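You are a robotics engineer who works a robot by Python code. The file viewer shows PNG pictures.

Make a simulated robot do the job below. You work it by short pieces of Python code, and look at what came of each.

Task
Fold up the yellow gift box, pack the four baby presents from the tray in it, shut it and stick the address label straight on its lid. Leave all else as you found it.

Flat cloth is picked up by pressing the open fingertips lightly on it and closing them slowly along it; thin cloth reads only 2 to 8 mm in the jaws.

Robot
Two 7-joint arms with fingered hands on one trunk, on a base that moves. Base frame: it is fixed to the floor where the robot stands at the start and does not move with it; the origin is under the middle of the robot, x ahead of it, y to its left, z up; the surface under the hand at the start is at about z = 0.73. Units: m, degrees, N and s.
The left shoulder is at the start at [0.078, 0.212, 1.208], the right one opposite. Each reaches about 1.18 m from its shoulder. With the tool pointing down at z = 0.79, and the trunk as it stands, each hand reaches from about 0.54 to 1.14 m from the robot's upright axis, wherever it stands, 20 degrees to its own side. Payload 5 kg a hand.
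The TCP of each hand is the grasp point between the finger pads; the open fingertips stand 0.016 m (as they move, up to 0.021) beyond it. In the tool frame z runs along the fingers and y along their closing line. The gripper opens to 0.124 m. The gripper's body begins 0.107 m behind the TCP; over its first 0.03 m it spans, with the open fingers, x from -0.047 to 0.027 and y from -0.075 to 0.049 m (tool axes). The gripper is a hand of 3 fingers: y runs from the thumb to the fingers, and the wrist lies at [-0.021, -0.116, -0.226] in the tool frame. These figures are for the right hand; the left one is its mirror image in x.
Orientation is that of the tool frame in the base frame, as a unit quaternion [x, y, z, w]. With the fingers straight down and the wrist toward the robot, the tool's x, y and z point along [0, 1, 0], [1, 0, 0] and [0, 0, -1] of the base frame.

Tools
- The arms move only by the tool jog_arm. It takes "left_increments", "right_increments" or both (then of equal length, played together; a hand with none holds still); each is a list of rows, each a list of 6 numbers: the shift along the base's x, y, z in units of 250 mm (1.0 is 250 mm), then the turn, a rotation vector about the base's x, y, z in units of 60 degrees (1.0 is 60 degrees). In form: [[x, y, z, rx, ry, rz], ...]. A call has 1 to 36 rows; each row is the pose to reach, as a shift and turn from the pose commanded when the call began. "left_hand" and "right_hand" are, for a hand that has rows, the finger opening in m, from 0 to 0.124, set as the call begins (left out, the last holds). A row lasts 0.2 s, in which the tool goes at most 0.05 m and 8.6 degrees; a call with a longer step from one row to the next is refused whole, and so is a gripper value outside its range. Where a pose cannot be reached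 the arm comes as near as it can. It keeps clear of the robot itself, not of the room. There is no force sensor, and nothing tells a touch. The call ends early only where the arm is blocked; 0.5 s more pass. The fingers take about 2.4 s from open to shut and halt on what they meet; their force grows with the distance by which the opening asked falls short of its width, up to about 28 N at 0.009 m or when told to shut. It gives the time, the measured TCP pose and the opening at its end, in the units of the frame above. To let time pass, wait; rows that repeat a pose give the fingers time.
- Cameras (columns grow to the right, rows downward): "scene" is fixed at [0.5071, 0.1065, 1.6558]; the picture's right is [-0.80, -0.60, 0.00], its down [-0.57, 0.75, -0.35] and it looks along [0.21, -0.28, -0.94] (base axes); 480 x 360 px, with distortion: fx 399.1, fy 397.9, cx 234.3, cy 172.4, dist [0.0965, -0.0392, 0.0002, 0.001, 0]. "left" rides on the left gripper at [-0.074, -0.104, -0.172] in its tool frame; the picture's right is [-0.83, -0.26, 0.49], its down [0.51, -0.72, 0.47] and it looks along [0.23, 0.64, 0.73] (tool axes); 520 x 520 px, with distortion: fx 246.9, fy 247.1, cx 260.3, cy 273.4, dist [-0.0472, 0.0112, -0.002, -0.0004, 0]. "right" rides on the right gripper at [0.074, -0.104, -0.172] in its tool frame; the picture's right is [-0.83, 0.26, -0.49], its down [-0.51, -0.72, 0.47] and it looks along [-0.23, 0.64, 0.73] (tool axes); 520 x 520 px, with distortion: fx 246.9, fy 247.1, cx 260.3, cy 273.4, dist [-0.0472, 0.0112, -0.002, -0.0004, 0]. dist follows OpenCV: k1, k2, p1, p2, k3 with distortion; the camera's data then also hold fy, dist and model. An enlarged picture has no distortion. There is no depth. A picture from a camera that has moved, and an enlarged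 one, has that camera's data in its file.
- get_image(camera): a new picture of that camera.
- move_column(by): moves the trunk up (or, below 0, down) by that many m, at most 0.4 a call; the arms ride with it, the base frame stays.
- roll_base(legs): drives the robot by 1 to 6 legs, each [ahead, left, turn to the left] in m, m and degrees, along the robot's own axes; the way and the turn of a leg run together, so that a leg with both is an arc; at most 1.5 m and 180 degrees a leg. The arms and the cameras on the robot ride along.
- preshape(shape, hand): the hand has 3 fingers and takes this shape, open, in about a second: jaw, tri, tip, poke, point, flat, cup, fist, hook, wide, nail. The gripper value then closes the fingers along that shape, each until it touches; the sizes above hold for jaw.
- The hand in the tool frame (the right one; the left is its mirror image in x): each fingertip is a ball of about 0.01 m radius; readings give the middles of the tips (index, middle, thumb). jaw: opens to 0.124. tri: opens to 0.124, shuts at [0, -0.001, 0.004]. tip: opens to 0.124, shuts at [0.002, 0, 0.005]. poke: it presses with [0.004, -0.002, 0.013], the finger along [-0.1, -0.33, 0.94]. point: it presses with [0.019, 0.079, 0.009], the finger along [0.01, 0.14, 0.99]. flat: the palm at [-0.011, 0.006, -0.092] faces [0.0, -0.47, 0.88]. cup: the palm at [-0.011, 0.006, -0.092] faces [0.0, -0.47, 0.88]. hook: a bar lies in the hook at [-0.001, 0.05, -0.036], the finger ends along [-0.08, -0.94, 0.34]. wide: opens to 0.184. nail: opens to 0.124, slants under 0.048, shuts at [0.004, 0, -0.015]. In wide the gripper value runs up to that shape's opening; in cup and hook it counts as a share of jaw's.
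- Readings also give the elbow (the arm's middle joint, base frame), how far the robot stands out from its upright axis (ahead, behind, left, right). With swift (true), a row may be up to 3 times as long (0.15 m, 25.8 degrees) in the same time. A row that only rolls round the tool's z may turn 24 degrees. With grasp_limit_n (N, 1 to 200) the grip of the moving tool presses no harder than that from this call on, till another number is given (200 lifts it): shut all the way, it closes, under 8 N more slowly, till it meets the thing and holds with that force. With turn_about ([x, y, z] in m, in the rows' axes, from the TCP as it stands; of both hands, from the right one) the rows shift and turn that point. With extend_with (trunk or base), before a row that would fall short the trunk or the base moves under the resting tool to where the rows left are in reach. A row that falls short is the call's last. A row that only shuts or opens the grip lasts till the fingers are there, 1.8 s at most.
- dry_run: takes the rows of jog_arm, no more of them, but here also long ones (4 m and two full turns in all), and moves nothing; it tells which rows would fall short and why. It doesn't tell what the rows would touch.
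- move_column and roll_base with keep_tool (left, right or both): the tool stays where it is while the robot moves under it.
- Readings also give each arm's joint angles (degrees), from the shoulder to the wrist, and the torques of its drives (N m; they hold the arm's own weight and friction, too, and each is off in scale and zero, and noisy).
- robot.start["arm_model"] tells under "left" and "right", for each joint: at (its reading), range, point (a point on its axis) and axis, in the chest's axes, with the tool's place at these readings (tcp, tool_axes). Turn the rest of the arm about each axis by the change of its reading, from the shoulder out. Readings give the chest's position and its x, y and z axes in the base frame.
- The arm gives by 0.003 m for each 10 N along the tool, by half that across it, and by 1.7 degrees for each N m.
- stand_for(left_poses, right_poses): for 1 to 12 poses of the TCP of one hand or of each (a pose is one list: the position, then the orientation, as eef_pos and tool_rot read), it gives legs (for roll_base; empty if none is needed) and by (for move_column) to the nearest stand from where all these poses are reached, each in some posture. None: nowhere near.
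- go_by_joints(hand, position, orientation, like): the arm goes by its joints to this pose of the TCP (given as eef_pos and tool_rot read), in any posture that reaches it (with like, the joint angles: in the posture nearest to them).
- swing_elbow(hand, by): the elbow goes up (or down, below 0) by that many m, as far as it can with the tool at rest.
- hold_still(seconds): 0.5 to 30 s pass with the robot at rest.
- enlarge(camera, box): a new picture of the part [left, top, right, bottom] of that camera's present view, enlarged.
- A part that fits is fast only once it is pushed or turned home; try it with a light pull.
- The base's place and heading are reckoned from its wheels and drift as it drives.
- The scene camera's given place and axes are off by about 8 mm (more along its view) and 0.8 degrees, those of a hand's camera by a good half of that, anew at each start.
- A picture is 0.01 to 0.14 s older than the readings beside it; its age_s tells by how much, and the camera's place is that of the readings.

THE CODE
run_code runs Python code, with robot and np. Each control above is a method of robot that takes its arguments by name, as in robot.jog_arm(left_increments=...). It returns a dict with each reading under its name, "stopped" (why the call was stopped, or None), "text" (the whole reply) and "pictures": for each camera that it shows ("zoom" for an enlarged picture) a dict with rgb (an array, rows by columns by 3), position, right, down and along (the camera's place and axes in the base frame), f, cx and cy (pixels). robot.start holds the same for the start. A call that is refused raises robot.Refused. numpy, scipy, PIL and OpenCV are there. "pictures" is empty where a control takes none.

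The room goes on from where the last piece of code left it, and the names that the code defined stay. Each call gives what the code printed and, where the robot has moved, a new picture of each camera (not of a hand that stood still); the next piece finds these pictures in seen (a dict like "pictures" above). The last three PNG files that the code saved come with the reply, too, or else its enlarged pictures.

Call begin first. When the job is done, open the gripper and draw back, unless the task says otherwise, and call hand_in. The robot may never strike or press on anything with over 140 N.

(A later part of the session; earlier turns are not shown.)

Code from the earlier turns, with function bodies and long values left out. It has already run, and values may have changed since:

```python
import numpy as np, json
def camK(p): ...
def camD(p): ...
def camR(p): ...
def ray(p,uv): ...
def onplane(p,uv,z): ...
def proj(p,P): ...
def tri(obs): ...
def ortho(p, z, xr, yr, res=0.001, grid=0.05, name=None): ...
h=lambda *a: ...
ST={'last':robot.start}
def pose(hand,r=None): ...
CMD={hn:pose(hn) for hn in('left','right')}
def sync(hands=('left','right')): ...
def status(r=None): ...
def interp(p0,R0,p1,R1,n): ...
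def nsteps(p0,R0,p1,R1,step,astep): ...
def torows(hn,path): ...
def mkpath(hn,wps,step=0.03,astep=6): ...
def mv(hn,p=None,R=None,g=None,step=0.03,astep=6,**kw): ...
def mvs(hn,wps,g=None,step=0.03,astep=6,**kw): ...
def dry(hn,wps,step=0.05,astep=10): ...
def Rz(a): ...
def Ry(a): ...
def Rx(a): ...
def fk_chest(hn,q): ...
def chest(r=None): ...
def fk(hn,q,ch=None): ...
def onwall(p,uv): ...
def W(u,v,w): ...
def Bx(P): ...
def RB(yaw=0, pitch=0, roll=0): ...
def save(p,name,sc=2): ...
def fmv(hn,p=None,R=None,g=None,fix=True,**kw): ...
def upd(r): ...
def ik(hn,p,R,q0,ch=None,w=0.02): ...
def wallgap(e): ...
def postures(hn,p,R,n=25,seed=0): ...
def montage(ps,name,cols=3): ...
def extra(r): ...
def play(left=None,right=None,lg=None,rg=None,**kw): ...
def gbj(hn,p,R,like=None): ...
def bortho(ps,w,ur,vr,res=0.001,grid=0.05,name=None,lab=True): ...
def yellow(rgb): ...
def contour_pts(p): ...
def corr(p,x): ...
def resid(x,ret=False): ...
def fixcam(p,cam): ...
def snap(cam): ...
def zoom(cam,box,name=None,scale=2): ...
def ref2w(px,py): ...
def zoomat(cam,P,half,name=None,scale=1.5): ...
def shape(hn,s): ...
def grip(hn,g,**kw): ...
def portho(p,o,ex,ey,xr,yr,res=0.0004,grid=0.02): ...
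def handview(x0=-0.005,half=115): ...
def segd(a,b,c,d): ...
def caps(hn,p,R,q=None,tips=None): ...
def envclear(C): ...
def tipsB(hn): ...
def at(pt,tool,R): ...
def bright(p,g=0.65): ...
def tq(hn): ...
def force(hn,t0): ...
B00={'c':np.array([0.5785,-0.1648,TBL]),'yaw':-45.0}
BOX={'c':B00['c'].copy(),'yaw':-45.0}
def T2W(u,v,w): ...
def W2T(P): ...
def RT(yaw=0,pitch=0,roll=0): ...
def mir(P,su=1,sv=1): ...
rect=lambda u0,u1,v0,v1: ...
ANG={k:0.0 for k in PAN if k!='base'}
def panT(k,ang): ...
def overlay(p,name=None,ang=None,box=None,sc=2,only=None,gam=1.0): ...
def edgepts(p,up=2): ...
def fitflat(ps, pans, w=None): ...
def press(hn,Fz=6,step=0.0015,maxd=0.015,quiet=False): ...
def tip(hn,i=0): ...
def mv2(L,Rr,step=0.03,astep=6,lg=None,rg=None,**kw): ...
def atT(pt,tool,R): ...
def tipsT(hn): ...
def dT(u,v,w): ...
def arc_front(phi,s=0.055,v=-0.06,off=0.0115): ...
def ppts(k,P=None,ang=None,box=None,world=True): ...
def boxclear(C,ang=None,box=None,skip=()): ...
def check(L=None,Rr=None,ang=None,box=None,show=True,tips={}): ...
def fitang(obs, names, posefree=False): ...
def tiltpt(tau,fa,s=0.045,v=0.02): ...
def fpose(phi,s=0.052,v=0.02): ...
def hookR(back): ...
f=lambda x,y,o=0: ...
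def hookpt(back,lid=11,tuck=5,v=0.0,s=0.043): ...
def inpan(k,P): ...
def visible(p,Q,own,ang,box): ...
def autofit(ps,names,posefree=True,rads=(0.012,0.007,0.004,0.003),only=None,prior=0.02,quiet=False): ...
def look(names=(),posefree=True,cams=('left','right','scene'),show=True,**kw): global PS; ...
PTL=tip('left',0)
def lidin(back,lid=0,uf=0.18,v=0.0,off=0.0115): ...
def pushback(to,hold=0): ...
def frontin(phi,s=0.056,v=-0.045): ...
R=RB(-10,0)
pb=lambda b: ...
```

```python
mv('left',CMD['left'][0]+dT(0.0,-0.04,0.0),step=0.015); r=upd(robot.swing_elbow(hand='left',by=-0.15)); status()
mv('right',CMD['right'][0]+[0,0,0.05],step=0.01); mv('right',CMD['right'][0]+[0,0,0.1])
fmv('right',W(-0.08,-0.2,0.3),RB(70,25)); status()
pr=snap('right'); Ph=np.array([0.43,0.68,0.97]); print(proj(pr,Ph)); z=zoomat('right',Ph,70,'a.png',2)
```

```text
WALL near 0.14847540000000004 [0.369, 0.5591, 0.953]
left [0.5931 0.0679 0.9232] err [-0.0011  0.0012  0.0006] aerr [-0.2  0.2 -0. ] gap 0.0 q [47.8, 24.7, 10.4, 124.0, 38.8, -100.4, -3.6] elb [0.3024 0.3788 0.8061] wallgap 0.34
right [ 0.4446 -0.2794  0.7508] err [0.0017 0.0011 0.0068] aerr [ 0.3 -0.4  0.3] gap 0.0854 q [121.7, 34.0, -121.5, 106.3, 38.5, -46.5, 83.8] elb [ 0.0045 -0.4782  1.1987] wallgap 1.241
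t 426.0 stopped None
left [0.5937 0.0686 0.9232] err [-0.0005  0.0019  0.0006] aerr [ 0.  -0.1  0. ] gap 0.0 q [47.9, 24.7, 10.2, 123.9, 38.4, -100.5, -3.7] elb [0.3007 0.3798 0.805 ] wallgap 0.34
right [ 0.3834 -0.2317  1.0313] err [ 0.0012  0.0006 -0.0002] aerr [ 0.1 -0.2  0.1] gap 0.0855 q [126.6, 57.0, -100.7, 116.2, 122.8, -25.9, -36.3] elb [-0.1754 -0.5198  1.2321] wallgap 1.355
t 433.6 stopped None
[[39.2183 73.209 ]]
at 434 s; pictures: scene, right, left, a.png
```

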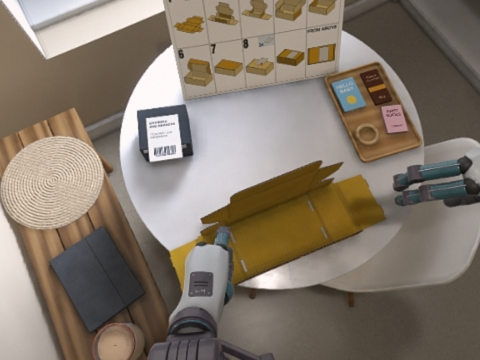

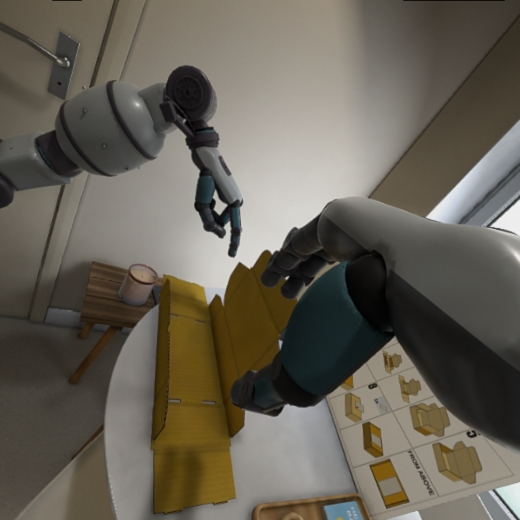

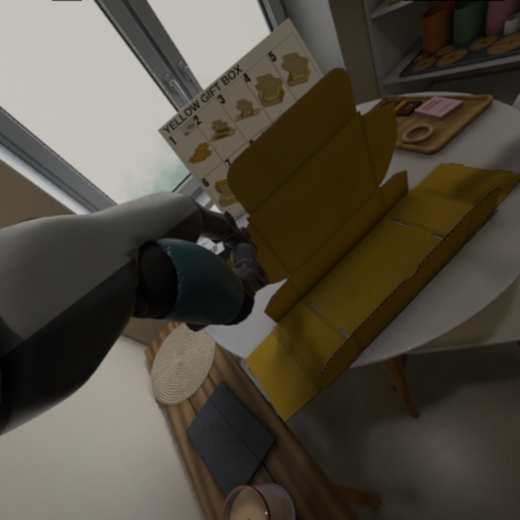

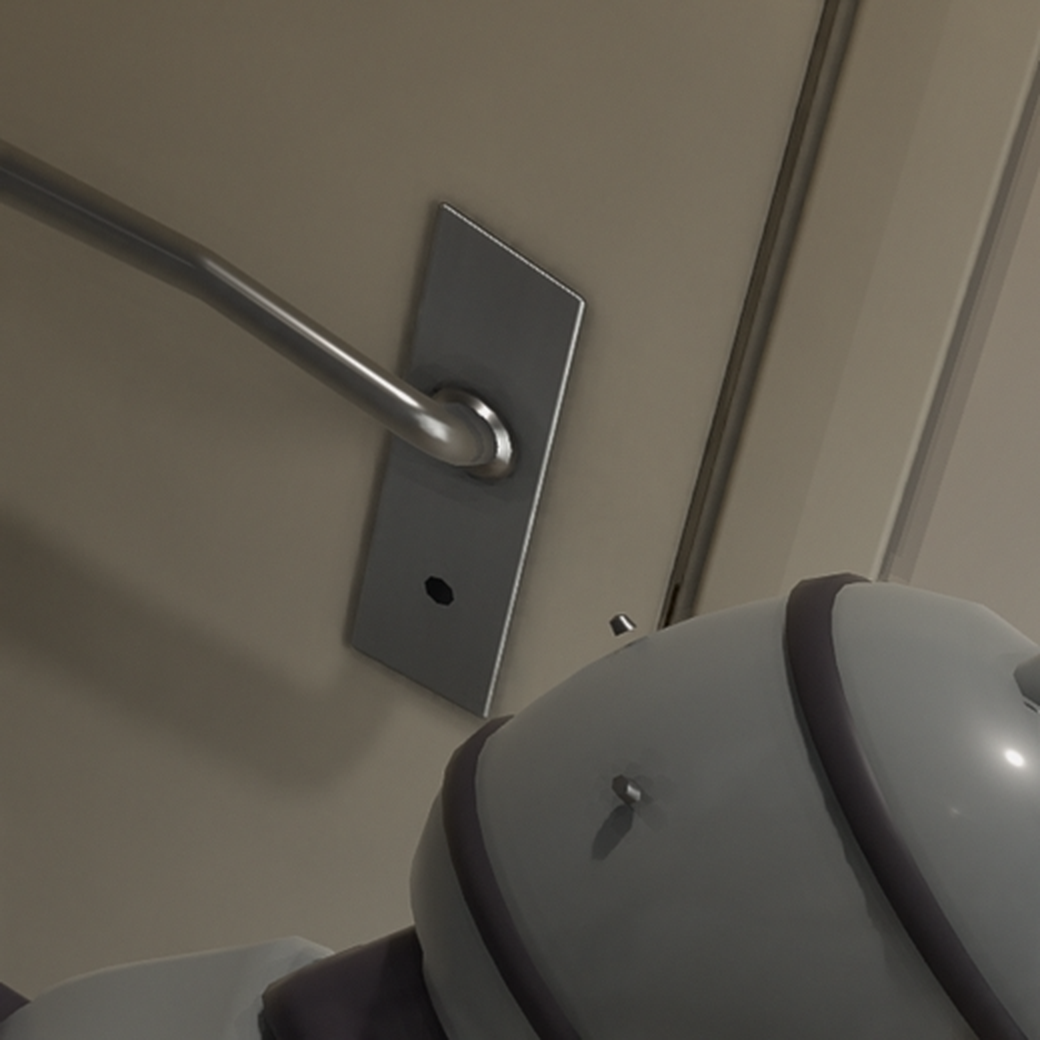

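```python
ANG.update(back=87,front=89); look(['front','back','lid','tuck'],prior=0.1,show=False)
BOXpre=dict(BOX)
r=upd(robot.roll_base(legs=[[0.0,-0.13,7]])); sync(); print(r['robot x, y, heading'],r['stopped']); status()
mv2((W(-0.08,0.2,0.16),RB(-20,10)),(W(-0.06,-0.18,0.17),RB(25,10))); status()
pl,pr,p1=snap('left'),snap('right'),snap('scene')
autofit([p1],[],True); Bs=dict(BOX); autofit([pl,pr],[],True,rads=(0.02,0.012,0.007,0.004,0.003)); Bh=dict(BOX)
montage([overlay(pl,gam=0.7,sc=1.5),overlay(pr,sc=1.5)],'a.png',2)
```

```text
{'front': 88.4, 'back': 92.1, 'lid': -0.2, 'tuck': 0.5} T [-0.0613  0.0251] 13.94 n 1265 med mm 0.91
[-0.2069, 0.0687, -28.1] None
left [0.5363 0.0476 0.9234] err [0. 0. 0.] aerr [0. 0. 0.] gap 0.0 q [47.9, 24.7, 10.2, 123.9, 38.4, -100.5, -3.7] elb [0.2107 0.3191 0.8023] wallgap 0.432
right [ 0.3629 -0.2762  1.0307] err [0. 0. 0.] aerr [0. 0. 0.] gap 0.0855 q [126.6, 56.9, -100.7, 116.1, 122.8, -25.9, -36.2] elb [-0.1549 -0.63    1.2348] wallgap 1.446
t 435.5 stopped None
left [0.5889 0.108  0.8925] err [ 0.0013 -0.0009  0.001 ] aerr [ 0.5 -0.2  0. ] gap 0.0 q [43.8, 28.0, 18.3, 115.4, 49.0, -91.1, -18.9] elb [0.1951 0.3616 0.8055] wallgap 0.4
right [ 0.4087 -0.2279  0.9003] err [ 0.     -0.001  -0.0012] aerr [-0.1 -0.2  0.1] gap 0.0855 q [119.8, 37.7, -103.5, 122.9, 35.1, -63.2, 80.2] elb [-0.0049 -0.5812  1.196 ] wallgap 1.339
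t 438.6 stopped None
{} T [-0.0613  0.027 ] 14.08 n 409 med mm 0.85
{} T [-0.0602  0.0265] 13.98 n 884 med mm 0.76
at 439 s; pictures: scene, right, left, a.png
```

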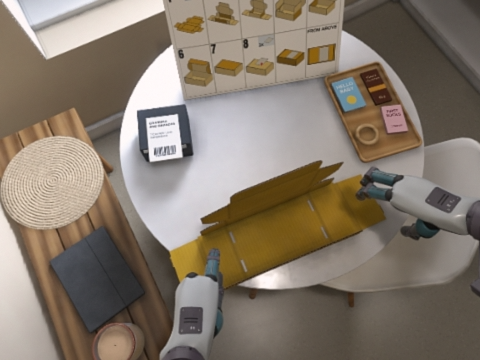

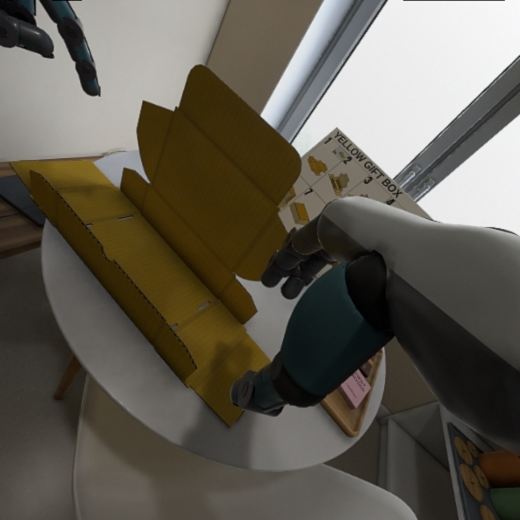

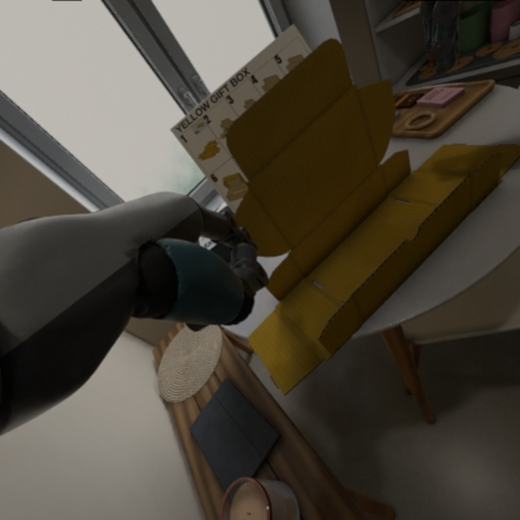

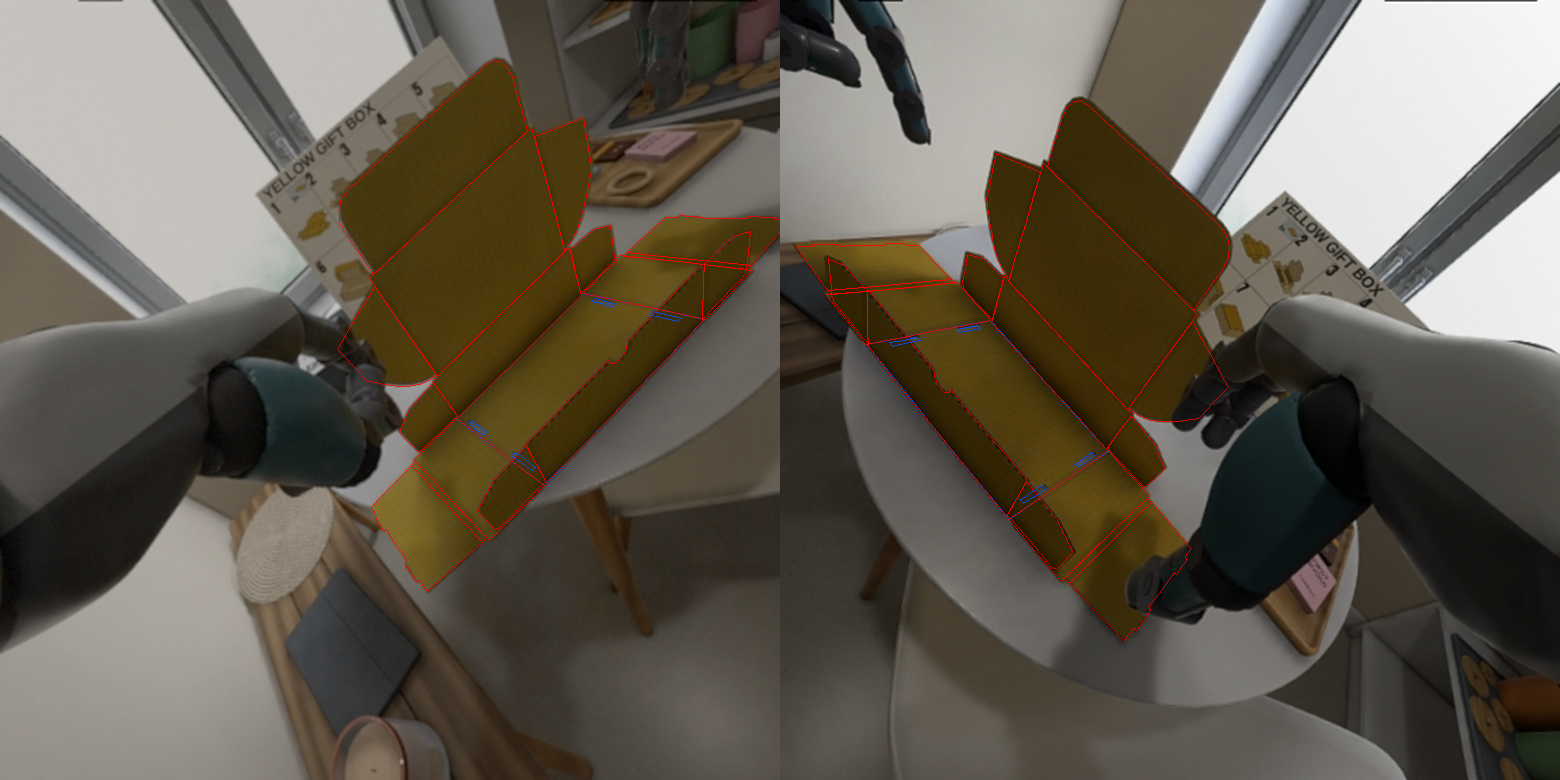

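```python
shape('left','wide'); WT=[]
for g in (0.184,0.165,0.15,0.135,0.12,0.10,0.08,0.06,0.04,0.025):
    play(lg=g); WT.append((g,np.array(ST['last']['left_fingertips']))); print(g,ST['last']['left_finger_gap'],ST['last']['left_fingertips'])
WG=np.array([a for a,b in WT])[::-1]; WP=np.array([b for a,b in WT])[::-1]
def widetips(g,hn='left'):
    t=np.array([[np.interp(g,WG,WP[:,i,j]) for j in range(3)] for i in range(3)])
    return t if hn=='left' else t*[-1,1,1]
def earpose(hn,al,s=0.042,w=0.036,roll=38,extra=0.0):
    sv=1 if hn=='left' else -1; a=np.radians(al)
    uu=0.067-s*np.sin(a)+0.0115*np.cos(a)+extra; vv=0.105+s*np.cos(a)+0.0115*np.sin(a)
    g=float(np.interp(2*uu,WP[:,0,1]-WP[:,2,1],WG)); t=widetips(g,hn); R=RB(0,0,-sv*roll)
    return W(0,sv*vv,w)-R.apply((t[0]+t[2])/2),R,g,t
for al,ex in[(0,0.015),(0,0),(45,0),(90,0),(130,0)]:
    p,R,g,t=earpose('left',al,extra=ex); print(al,round(g,3),[Bx(p+R.apply(x)).round(3).tolist() for x in t])
    a=dict(ANG,feL=al,beL=al); check((p,R),(W(0.0,-0.213,0.016),RB(15)),a,tips={'left':t}); print(boxclear(caps('left',p,R,None,t),a)[:3])
```

```text
wide [[-0.009, 0.1004, -0.0196], [0.0156, 0.0979, -0.0158], [-0.0016, -0.1001, -0.017]] 0.1535 None
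0.184 0.1837 [[-0.0088, 0.1009, -0.0183], [0.015, 0.1016, -0.0182], [-0.0004, -0.1026, -0.0182]]
0.165 0.1668 [[-0.008, 0.0885, -0.0091], [0.0162, 0.0898, -0.009], [0.0004, -0.09, -0.008]]
0.15 0.1495 [[-0.0094, 0.0839, -0.0038], [0.0162, 0.0848, -0.0033], [0.0004, -0.0855, -0.0041]]
0.135 0.1361 [[-0.0077, 0.0771, 0.0008], [0.0156, 0.0781, 0.0023], [0.0001, -0.0773, -0.0004]]
0.12 0.1148 [[-0.0079, 0.0682, 0.0042], [0.016, 0.0701, 0.0058], [-0.0005, -0.0699, 0.0025]]
0.1 0.0985 [[-0.0074, 0.0592, 0.0051], [0.0161, 0.0603, 0.005], [-0.0015, -0.0598, 0.0031]]
0.08 0.08 [[-0.008, 0.0505, 0.005], [0.0144, 0.0499, 0.0051], [0.0003, -0.0515, 0.0021]]
0.06 0.0609 [[-0.008, 0.0404, 0.0056], [0.0147, 0.0398, 0.0042], [0.0005, -0.0404, 0.0037]]
0.04 0.0406 [[-0.0077, 0.0301, 0.0045], [0.0147, 0.0294, 0.005], [0.0005, -0.0321, 0.0041]]
0.025 0.0258 [[-0.008, 0.022, 0.0055], [0.0159, 0.0221, 0.0044], [0.0001, -0.0239, 0.0038]]
0 0.171 [[0.093, 0.144, 0.039], [0.095, 0.163, 0.024], [-0.094, 0.15, 0.033]]
  left q=[49, 15, 21, 90, 51, -86, -4] elbz=0.78 env 0.072 palm/table box [(0.035, 'palm', 'wingL'), (0.084, 'w2', 'feL')]
  right q=[111, 33, -107, 105, 37, -59, 81] elbz=1.13 env 0.089 palm/table box [(0.029, 'palm', 'wingR'), (0.103, 'w2', 'feR')] | hands 0.307 ('index', 'index')
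[(-0.007, 'thumb', 'feL'), (-0.002, 'index', 'beL'), (0.003, 'middle', 'beL')]
0 0.138 [[0.079, 0.143, 0.038], [0.079, 0.161, 0.022], [-0.078, 0.151, 0.034]]
  left q=[50, 16, 21, 90, 52, -87, -3] elbz=0.78 env 0.081 palm/table box [(0.04, 'palm', 'wingL'), (0.095, 'w2', 'feL')]
  right q=[111, 33, -107, 105, 37, -59, 81] elbz=1.13 env 0.089 palm/table box [(0.029, 'palm', 'wingR'), (0.103, 'w2', 'feR')] | hands 0.305 ('index', 'index')
[(-0.016, 'thumb', 'feL'), (-0.01, 'index', 'beL'), (-0.007, 'middle', 'beL')]
45 0.069 [[0.045, 0.139, 0.038], [0.045, 0.157, 0.024], [-0.045, 0.147, 0.034]]
  left q=[50, 16, 21, 90, 52, -87, -3] elbz=0.78 env 0.084 palm/table box [(0.039, 'palm', 'wingL'), (0.114, 'w2', 'feL')]
  right q=[111, 33, -107, 105, 37, -59, 81] elbz=1.13 env 0.089 palm/table box [(0.029, 'palm', 'wingR'), (0.103, 'w2', 'feR')] | hands 0.299 ('index', 'index')
[(-0.006, 'index', 'beL'), (-0.004, 'thumb', 'feL'), (0.006, 'middle', 'sideL')]
90 0.029 [[0.025, 0.113, 0.038], [0.025, 0.132, 0.024], [-0.025, 0.12, 0.034]]
  left q=[49, 14, 20, 92, 50, -87, -1] elbz=0.78 env 0.085 palm/table box [(0.016, 'palm', 'wingL'), (0.107, 'w2', 'wingL')]
  right q=[111, 33, -107, 105, 37, -59, 81] elbz=1.13 env 0.089 palm/table box [(0.029, 'palm', 'wingR'), (0.103, 'w2', 'feR')] | hands 0.273 ('index', 'index')
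[(-0.008, 'index', 'beL'), (-0.002, 'thumb', 'feL'), (0.006, 'middle', 'sideL')]
130 0.033 [[0.027, 0.083, 0.038], [0.027, 0.102, 0.024], [-0.027, 0.09, 0.034]]
  left q=[48, 12, 19, 95, 49, -86, 0] elbz=0.77 env 0.085 palm/table box [(-0.0, 'palm', 'wingL'), (0.088, 'w2', 'front')]
  right q=[111, 33, -107, 105, 37, -59, 81] elbz=1.13 env 0.089 palm/table box [(0.029, 'palm', 'wingR'), (0.103, 'w2', 'feR')] | hands 0.244 ('index', 'index')
[(-0.007, 'index', 'beL'), (-0.003, 'thumb', 'feL'), (-0.0, 'palm', 'wingL')]
at 452 s; pictures: scene, left
```

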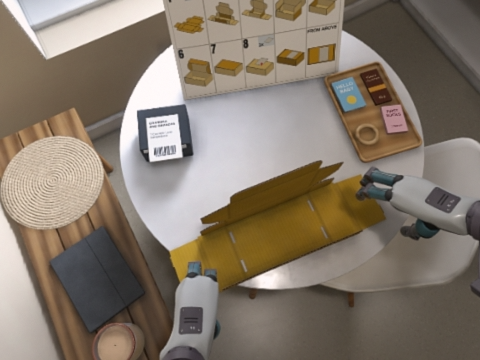

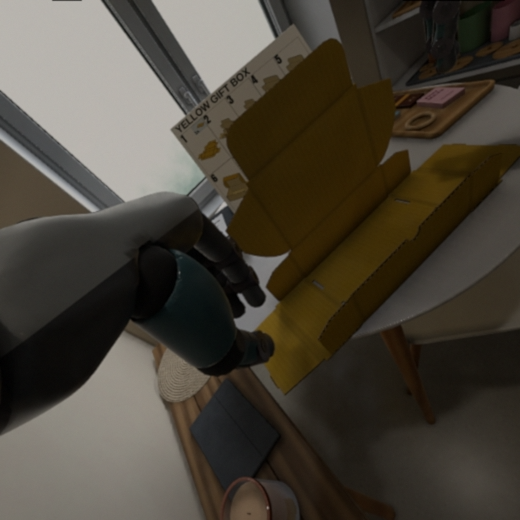

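```python
fmv('right',W(0.0,-0.215,0.06),RB(15),g=0.08); mv('right',W(0.0,-0.213,0.021),step=0.01); tr=press('right',10)
def earstep(hn,al,**kw):
    p,R,g,t=earpose(hn,al,roll=45,w=0.04,**kw); return mv(hn,p,R,g=g,step=0.006)
p,R,g,t=earpose('left',0,roll=45,w=0.04,extra=0.023)
fmv('left',p+Rz(BOX['yaw']).apply([0,0.06,0.06]),R,g=0.184); fmv('left',p+Rz(BOX['yaw']).apply([0,0.05,0.01]),R); fmv('left',p,R,step=0.012); print(tipsB('left'))
look([],show=False)
for al,ex in[(0,0.012),(0,0),(12,0),(24,0),(36,0),(50,0),(65,0),(80,0),(92,0)]: earstep('left',al,extra=ex)
print(tipsB('left')); ANG.update(feL=92,beL=92); look(['feL','beL','front','back'],prior=0.1)
```

```text
press right [(0.0165, 0.0017, 0.7), (0.015, 0.0021, 3.2), (0.0135, 0.0035, 3.1), (0.012, 0.0051, 7.0)] tips w [0.0124 0.0126 0.0122]
[[ 0.1009  0.1438  0.0429]
 [ 0.1022  0.1612  0.0258]
 [-0.1017  0.1511  0.0378]]
{} T [-0.0606  0.026 ] 14.17 n 835 med mm 1.02
[[ 0.0473  0.1132  0.0438]
 [ 0.0469  0.1307  0.0274]
 [-0.0461  0.1215  0.0392]]
{'feL': 72.4, 'beL': 88.9, 'front': 86.8, 'back': 90.1} T [-0.0631  0.0205] 15.49 n 543 med mm 0.75
at 473 s; pictures: scene, right, left, a.png
```

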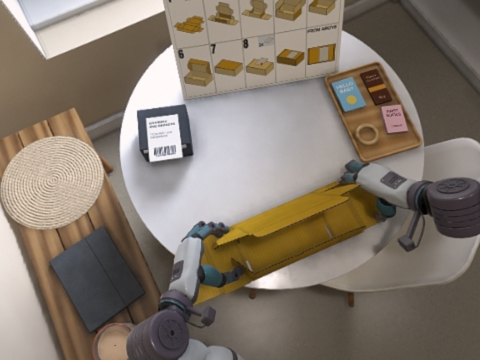

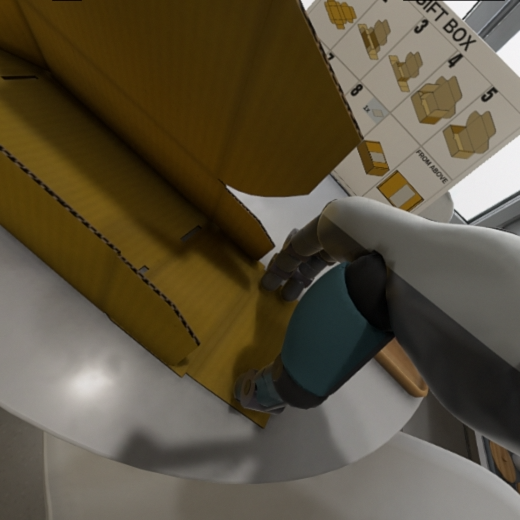

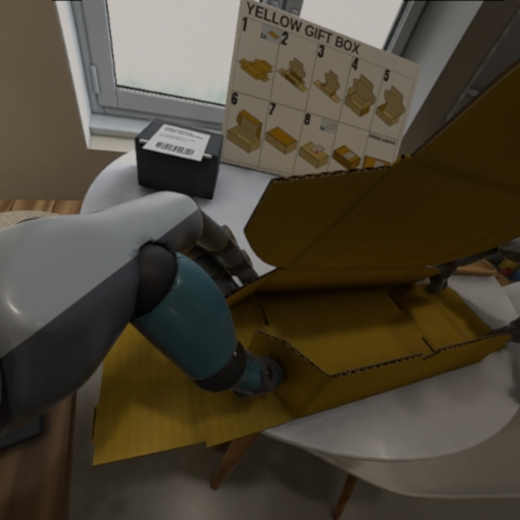

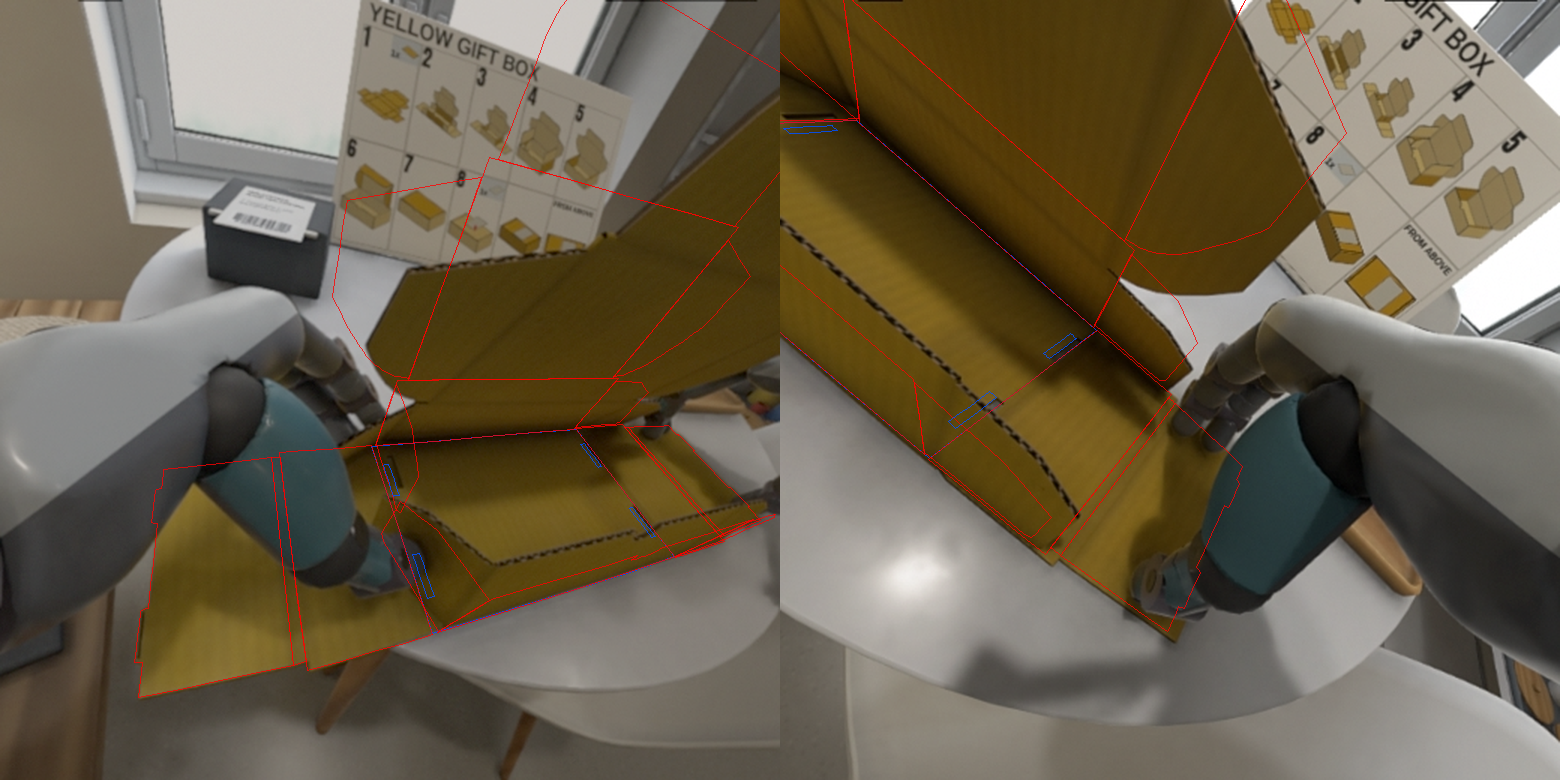

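```python
for al,ex in[(50,0),(24,0),(0,0),(0,0.023)]: earstep('left',al,extra=ex)
mv('left',CMD['left'][0]+Rz(BOX['yaw']).apply([0,0.06,0.02]))
fmv('left',W(-0.04,0.23,0.15),RB(-25,5))
ANG.update(feL=35,beL=10,back=98,front=93); look(['feL','beL','front','back','lid'],prior=0.1,rads=(0.02,0.012,0.007,0.004,0.003))
```

```text
{'feL': 36.8, 'beL': 11.6, 'front': 91.9, 'back': 95.0, 'lid': 0.5} T [-0.0706  0.0158] 17.56 n 937 med mm 0.77
at 482 s; pictures: scene, left, a.png
```

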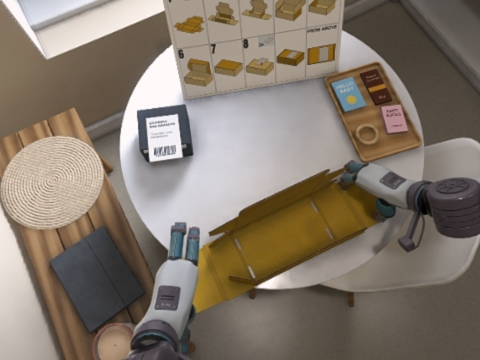

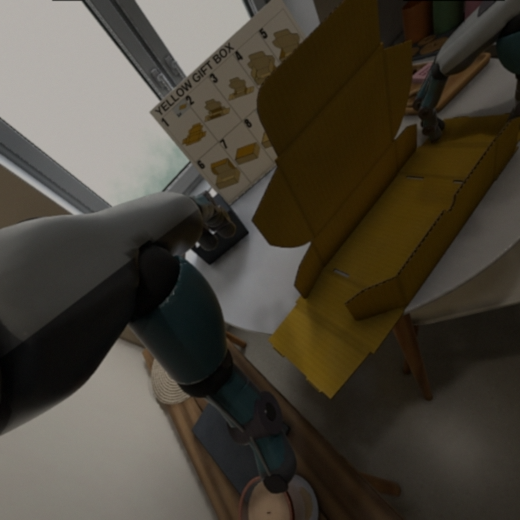

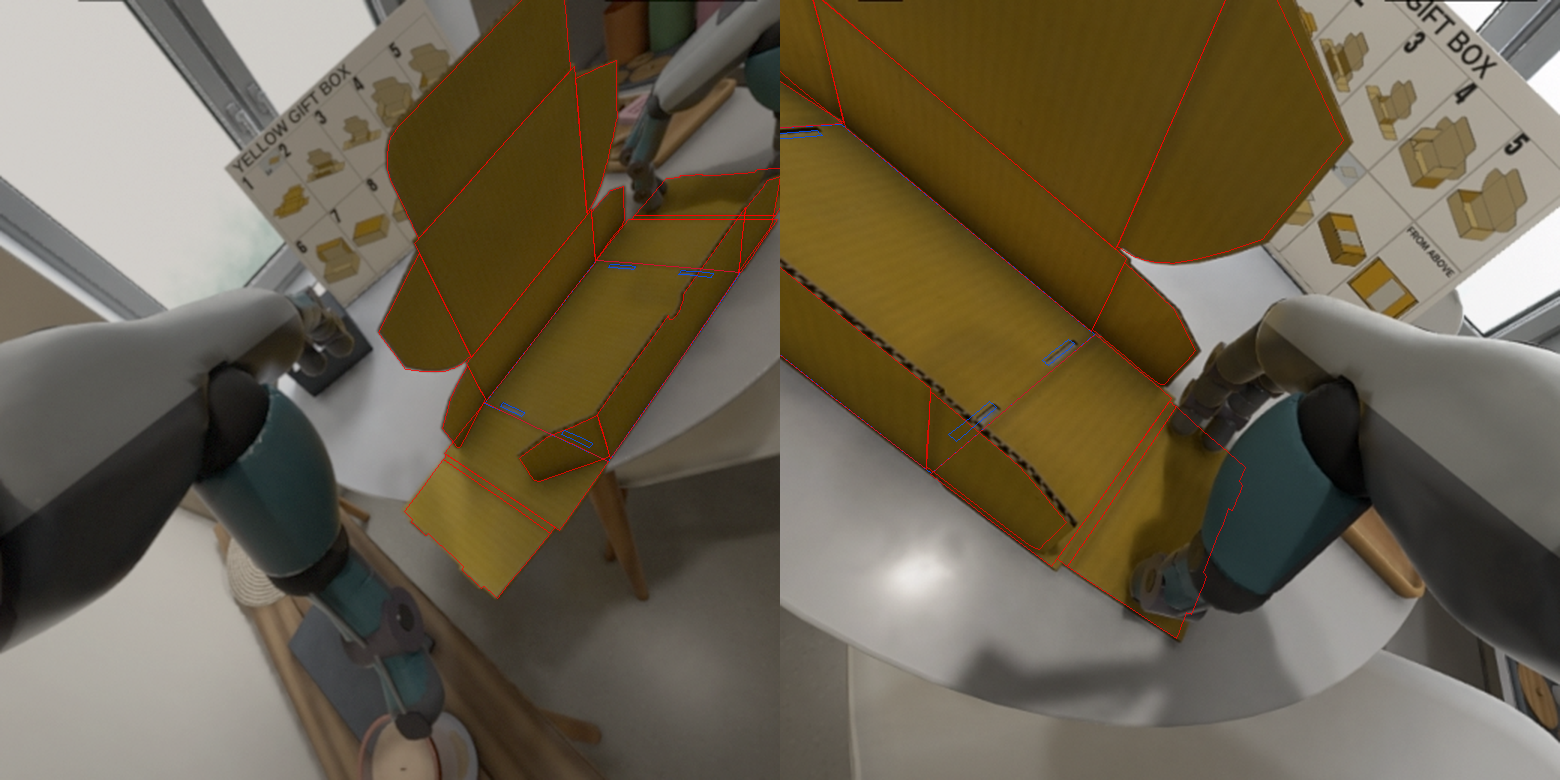

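```python
mv('right',CMD['right'][0]+[0,0,0.05],step=0.01); mv('right',CMD['right'][0]+Rz(BOX['yaw']).apply([-0.04,0,0.07]))
RM=RB(0)
check(None,(W(-0.008,-0.01,0.016),RM))
fmv('right',W(-0.04,-0.1,0.13),RM,g=0.032); look(['front','back'],show=False,prior=0.1)
fmv('right',W(-0.016,-0.01,0.10),RM); fmv('right',W(-0.012,-0.01,0.05),RM,step=0.01); fmv('right',W(-0.008,-0.01,0.022),RM,step=0.008); tr=press('right',9)
fmv('left',W(-0.02,0.2,0.13),RB(-60,10)); status()
look(['feL','beL','front','back','lid'],prior=0.1); zoomat('left',W(0,0,0.05),110,'b.png',2)
```

```text
left env 0.201 wrist/wall box [(0.096, 'palm', 'wingL'), (0.191, 'w2', 'wingL')]
  right q=[109, 9, -105, 92, 40, -74, 96] elbz=1.10 env 0.089 palm/table box [(0.001, 'palm', 'lid'), (0.068, 'w2', 'front')] | hands 0.151 ('palm', 'cam')
{'front': 94.2, 'back': 94.8} T [-0.0718  0.0151] 17.48 n 1004 med mm 0.74
press right [(0.0175, 0.0009, 4.7), (0.016, 0.0027, 6.1), (0.0145, 0.0027, 8.4), (0.013, 0.0043, 12.6)] tips w [0.0128 0.0125 0.0144]
left [0.612  0.0821 0.8613] err [-0.0011 -0.0011 -0.0002] aerr [ 0.  -0.5  0.2] gap 0.183 q [53.3, 31.3, 11.4, 95.0, 70.7, -98.1, -51.6] elb [0.2605 0.3515 0.8446] wallgap 0.382
right [ 0.5263 -0.1083  0.7488] err [-0.0004  0.0002  0.0043] aerr [ 0.3  0.2 -0. ] gap 0.0334 q [109.1, 9.0, -105.3, 91.6, 40.3, -74.0, 96.2] elb [ 0.1597 -0.4118  1.1029] wallgap 1.116
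t 498.7 stopped None
{'feL': -4.8, 'beL': 14.4, 'front': 82.7, 'back': 98.1, 'lid': 4.4} T [-0.0558  0.0054] 11.9 n 696 med mm 1.12
at 499 s; pictures: scene, right, left, a.png, b.png
```

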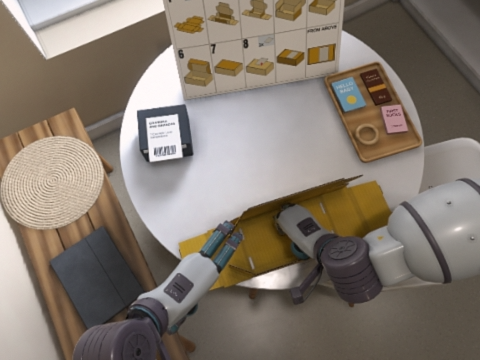

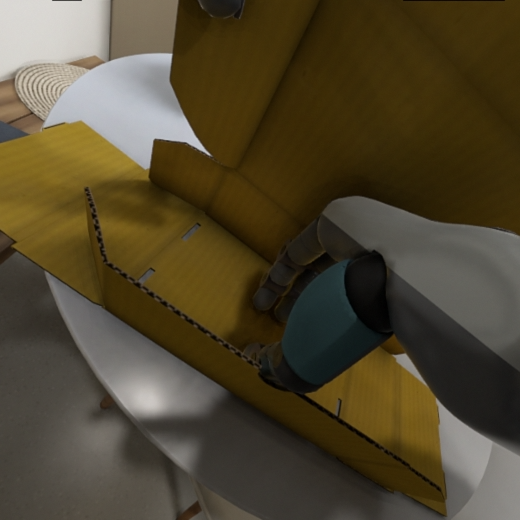

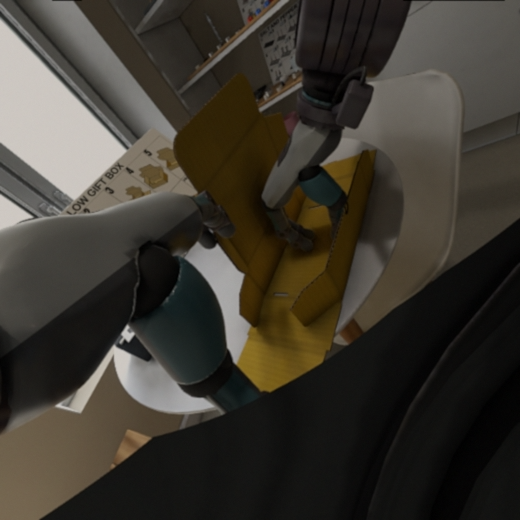

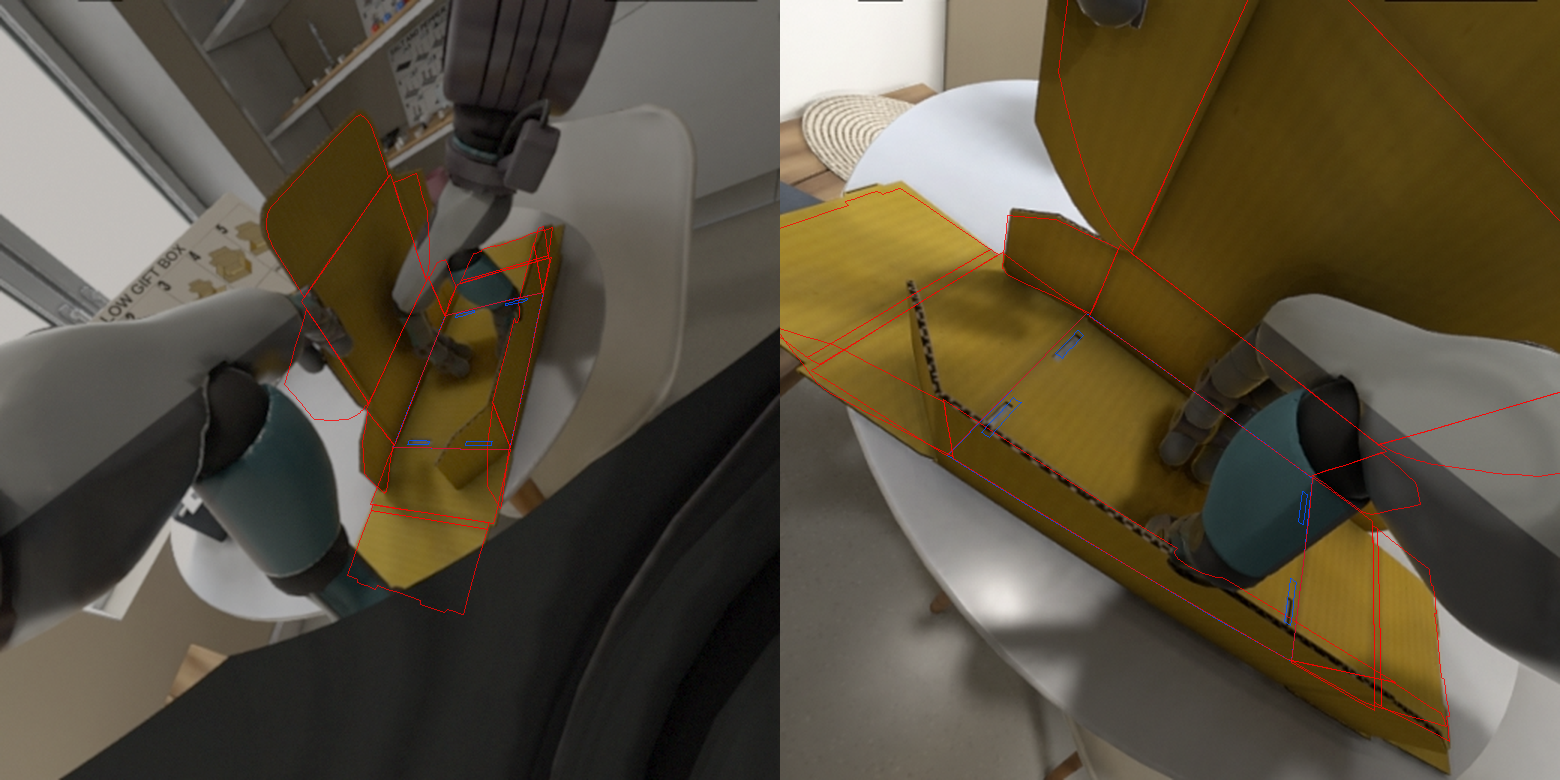

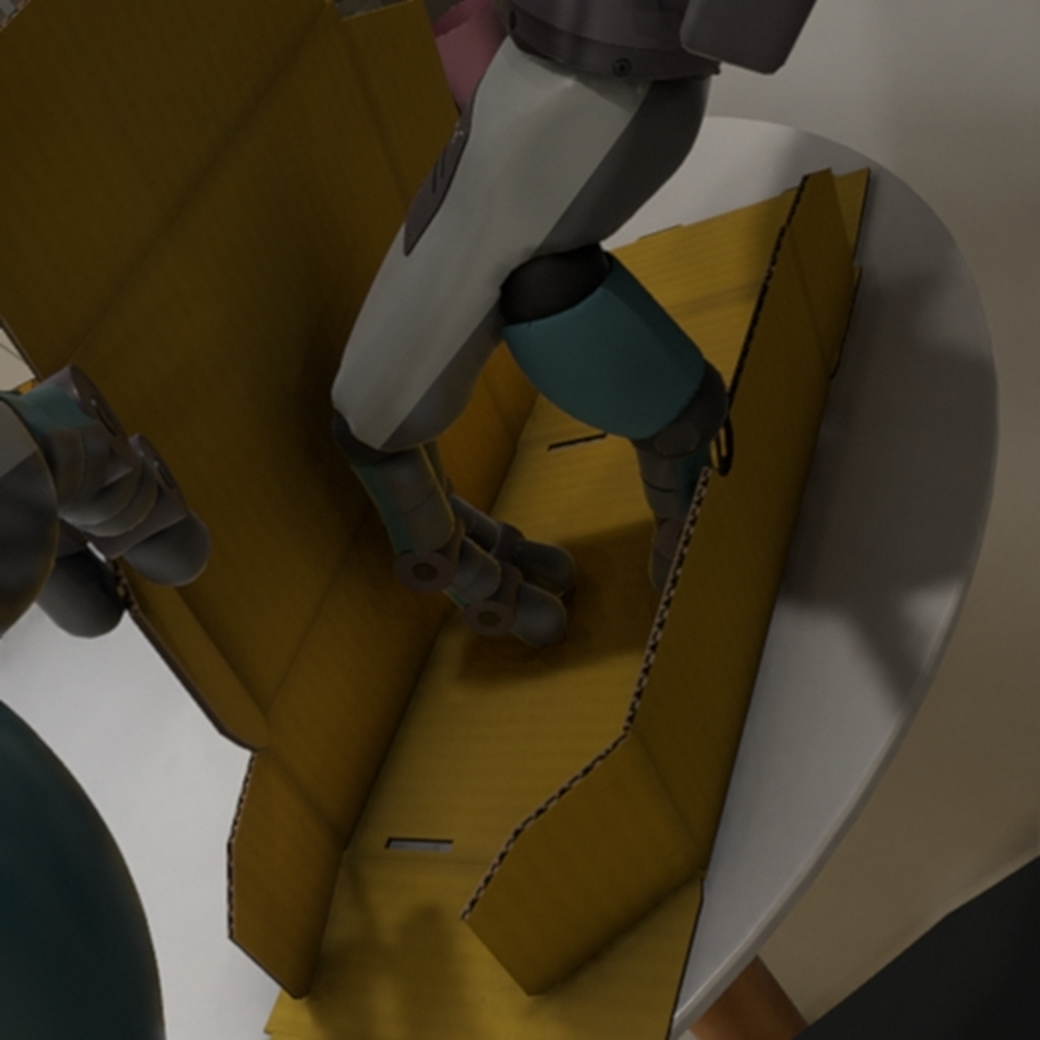

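```python
mv('left',CMD['left'][0]+Rz(BOX['yaw']).apply([-0.035,0.06,0.0]),step=0.015)
def fingercaps(hn,p,R,tips=None):
    s=1 if hn=='right' else -1; tips=np.array(tips if tips is not None else ST['last'][hn+'_fingertips']); C={}
    for n,base,t,sg,L in(('index',[s*0.01,0.045,-0.098],tips[0],1,0.111),('middle',[-s*0.015,0.045,-0.098],tips[1],1,0.122),('thumb',[s*0.005,-0.035,-0.122],tips[2],-1,0.132)):
        b=np.array(base); d=t-b; l=np.linalg.norm(d); hgt=np.sqrt(max(L*L-l*l,0))/2*0.85
        nn=np.array([0,d[2],-d[1]])*sg; nn/=np.linalg.norm(nn)+1e-9; k=(b+t)/2+nn*hgt
        C[n]=(p+R.apply(k),p+R.apply(t),0.012); C[n+'0']=(p+R.apply(b),p+R.apply(k),0.014 if sg>0 else 0.018)
    return C
_caps0=caps
def caps(hn,p,R,q=None,tips=None):
    C=_caps0(hn,p,R,q,tips); C.update(fingercaps(hn,p,R,tips)); return C
def pathclear(hn,wps,tips=None,ang=None):
    path=mkpath(hn,wps,0.015,5); q=np.array(ST['last'][hn+'_joint angles']); oh='left' if hn=='right' else 'right'
    Co=caps(oh,*CMD[oh],np.array(ST['last'][oh+'_joint angles'])); wb=we=wh=(9,); emax=0
    for i,(p,R) in enumerate(path):
        q,e,el=ik(hn,p,R,q); emax=max(emax,e); C=caps(hn,p,R,q,tips)
        wb=min(wb,boxclear(C,ang)[0]+(i,)); Cc={k:v for k,v in C.items()}; we=min(we,envclear2(Cc))
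        wh=min(wh,min((round(segd(a[0],a[1],b[0],b[1])-a[2]-b[2],3),k1,k2) for k1,a in C.items() for k2,b in Co.items()))
    return wb,we,wh,emax,len(path)
def envclear2(C):
    out=[]; Rm=Rz(45).as_matrix(); t=np.linspace(0,1,8)[:,None]
    for k,(a,b,r) in C.items():
        P=a+(b-a)*t; Bq=(P-B00['c'])@Rm.T; d=Bq-[0.335,0,0]
        out.append((np.sqrt(np.maximum(d@[-0.85,0,0.52],0)**2+np.maximum(np.abs(Bq[:,1])-0.215,0)**2+np.maximum(d@[0.52,0,0.85]-0.315,0)**2).min()-r,k,'board'))
        out.append((np.linalg.norm(np.maximum(np.abs(Bq-[0.23,0.26,0.04])-[0.075,0.06,0.04],0),axis=1).min()-r,k,'dispenser'))
        out.append((segd(Bq[0],Bq[-1],np.array([-0.21,-0.32,0.045]),np.array([0.08,-0.48,0.045]))-r-0.02,k,'chair'))
        out.append(((0.81-0.42*P[:,0]-0.906*P[:,1]).min()-r-0.07,k,'wall'))
        out.append((np.hypot(np.maximum(np.hypot(Bq[:,0]-0.197,Bq[:,1])-0.382,0),np.maximum(np.abs(Bq[:,2]+0.012)-0.012,0)).min()-r,k,'table'))
    m=min(out); return (round(float(m[0]),3),)+m[1:]
def envclear(C): return envclear2({k:v for k,v in C.items() if not k.startswith(('index','middle','thumb'))})
def go(hn,wps,g=None,margin=0.004,tips=None,step=0.03,verbose=False,fix=True):
    sync([hn]); wb,we,wh,emax,n=pathclear(hn,wps,tips)
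    if verbose or wb[0]<margin or we[0]<0.004 or wh[0]<0.008 or emax>0.004: print(hn,'box',wb,'env',we,'hands',wh,'ikerr',round(emax,4),'n',n)
    if wb[0]<margin or we[0]<0.004 or wh[0]<0.008 or emax>0.004: raise RuntimeError('path not clear')
    r=mvs(hn,wps,g,step=step); p,R=CMD[hn]
    if fix and (np.linalg.norm(pose(hn)[0]-p)>0.0015 or np.degrees((pose(hn)[1]*R.inv()).magnitude())>0.7): sync([hn]); r=mv(hn,p,R)
    return r
ANG.update(feL=37,beL=12,wingL=15,lid=2,back=95,front=88)
look(['feL','beL','front','back','lid','wingL'],prior=0.1,rads=(0.02,0.012,0.007,0.004,0.003))
```

```text
{'feL': 38.7, 'beL': 10.3, 'front': 87.3, 'back': 96.6, 'lid': -0.1, 'wingL': 23.9} T [-0.0641  0.0045] 9.39 n 937 med mm 0.87
at 500 s; pictures: scene, left, a.png
```

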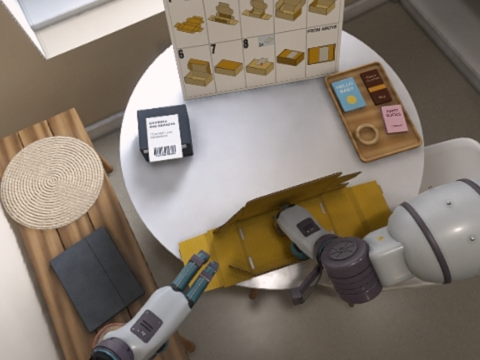

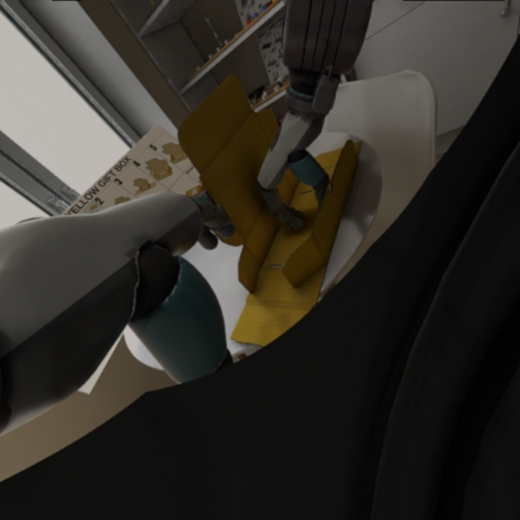

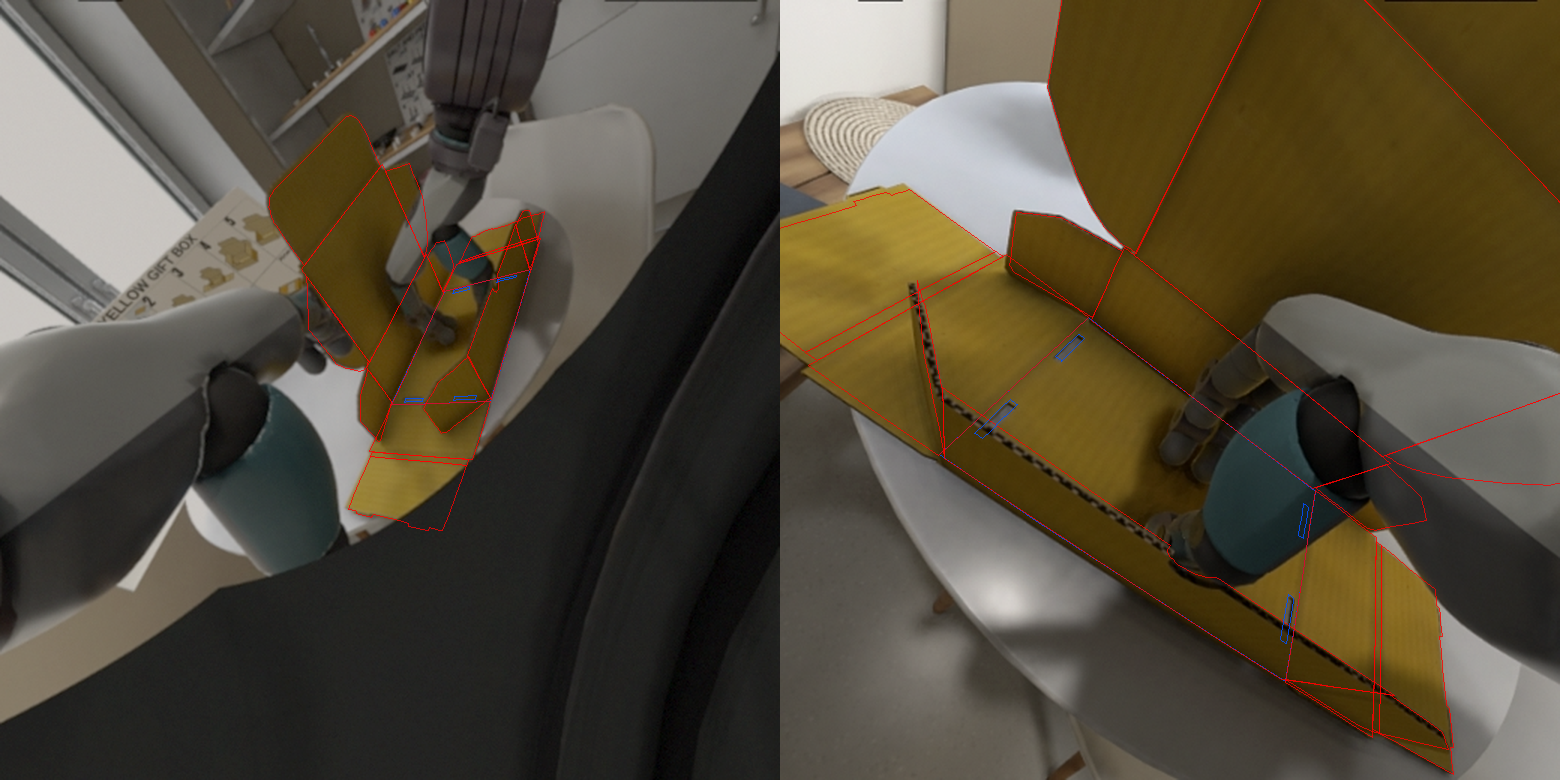

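```python
print(Bx(pose('right')[0]),tipsB('right'))
mv('right',CMD['right'][0]+[0,0,0.012])
mv('right',W(-0.008,0.015,0.025),RB(0),step=0.01); play(rg=0.04); mv('right',W(-0.008,0.015,0.02)); tr=press('right',9)
go('left',[(W(-0.06,0.25,0.13),RB(-30,15))])
look(['feL','beL','front','back','lid','wingL'],prior=0.1); print(Bx(pose('right')[0]))
```

```text
[-0.0128  0.002   0.0184] [[ 0.0104  0.0135  0.0138]
 [ 0.0146 -0.0107  0.0149]
 [-0.0386 -0.0012  0.0135]]
press right [(0.0185, -0.0004, 0.9), (0.017, 0.0009, 2.5), (0.0155, 0.0026, 6.8), (0.014, 0.0042, 9.7)] tips w [0.0132 0.0135 0.0143]
{'feL': 36.4, 'beL': 12.3, 'front': 87.9, 'back': 89.0, 'lid': 3.8, 'wingL': 25.2} T [-0.0636  0.0036] 9.58 n 965 med mm 0.81
[-0.0068  0.018   0.0168]
at 507 s; pictures: scene, right, left, a.png
```

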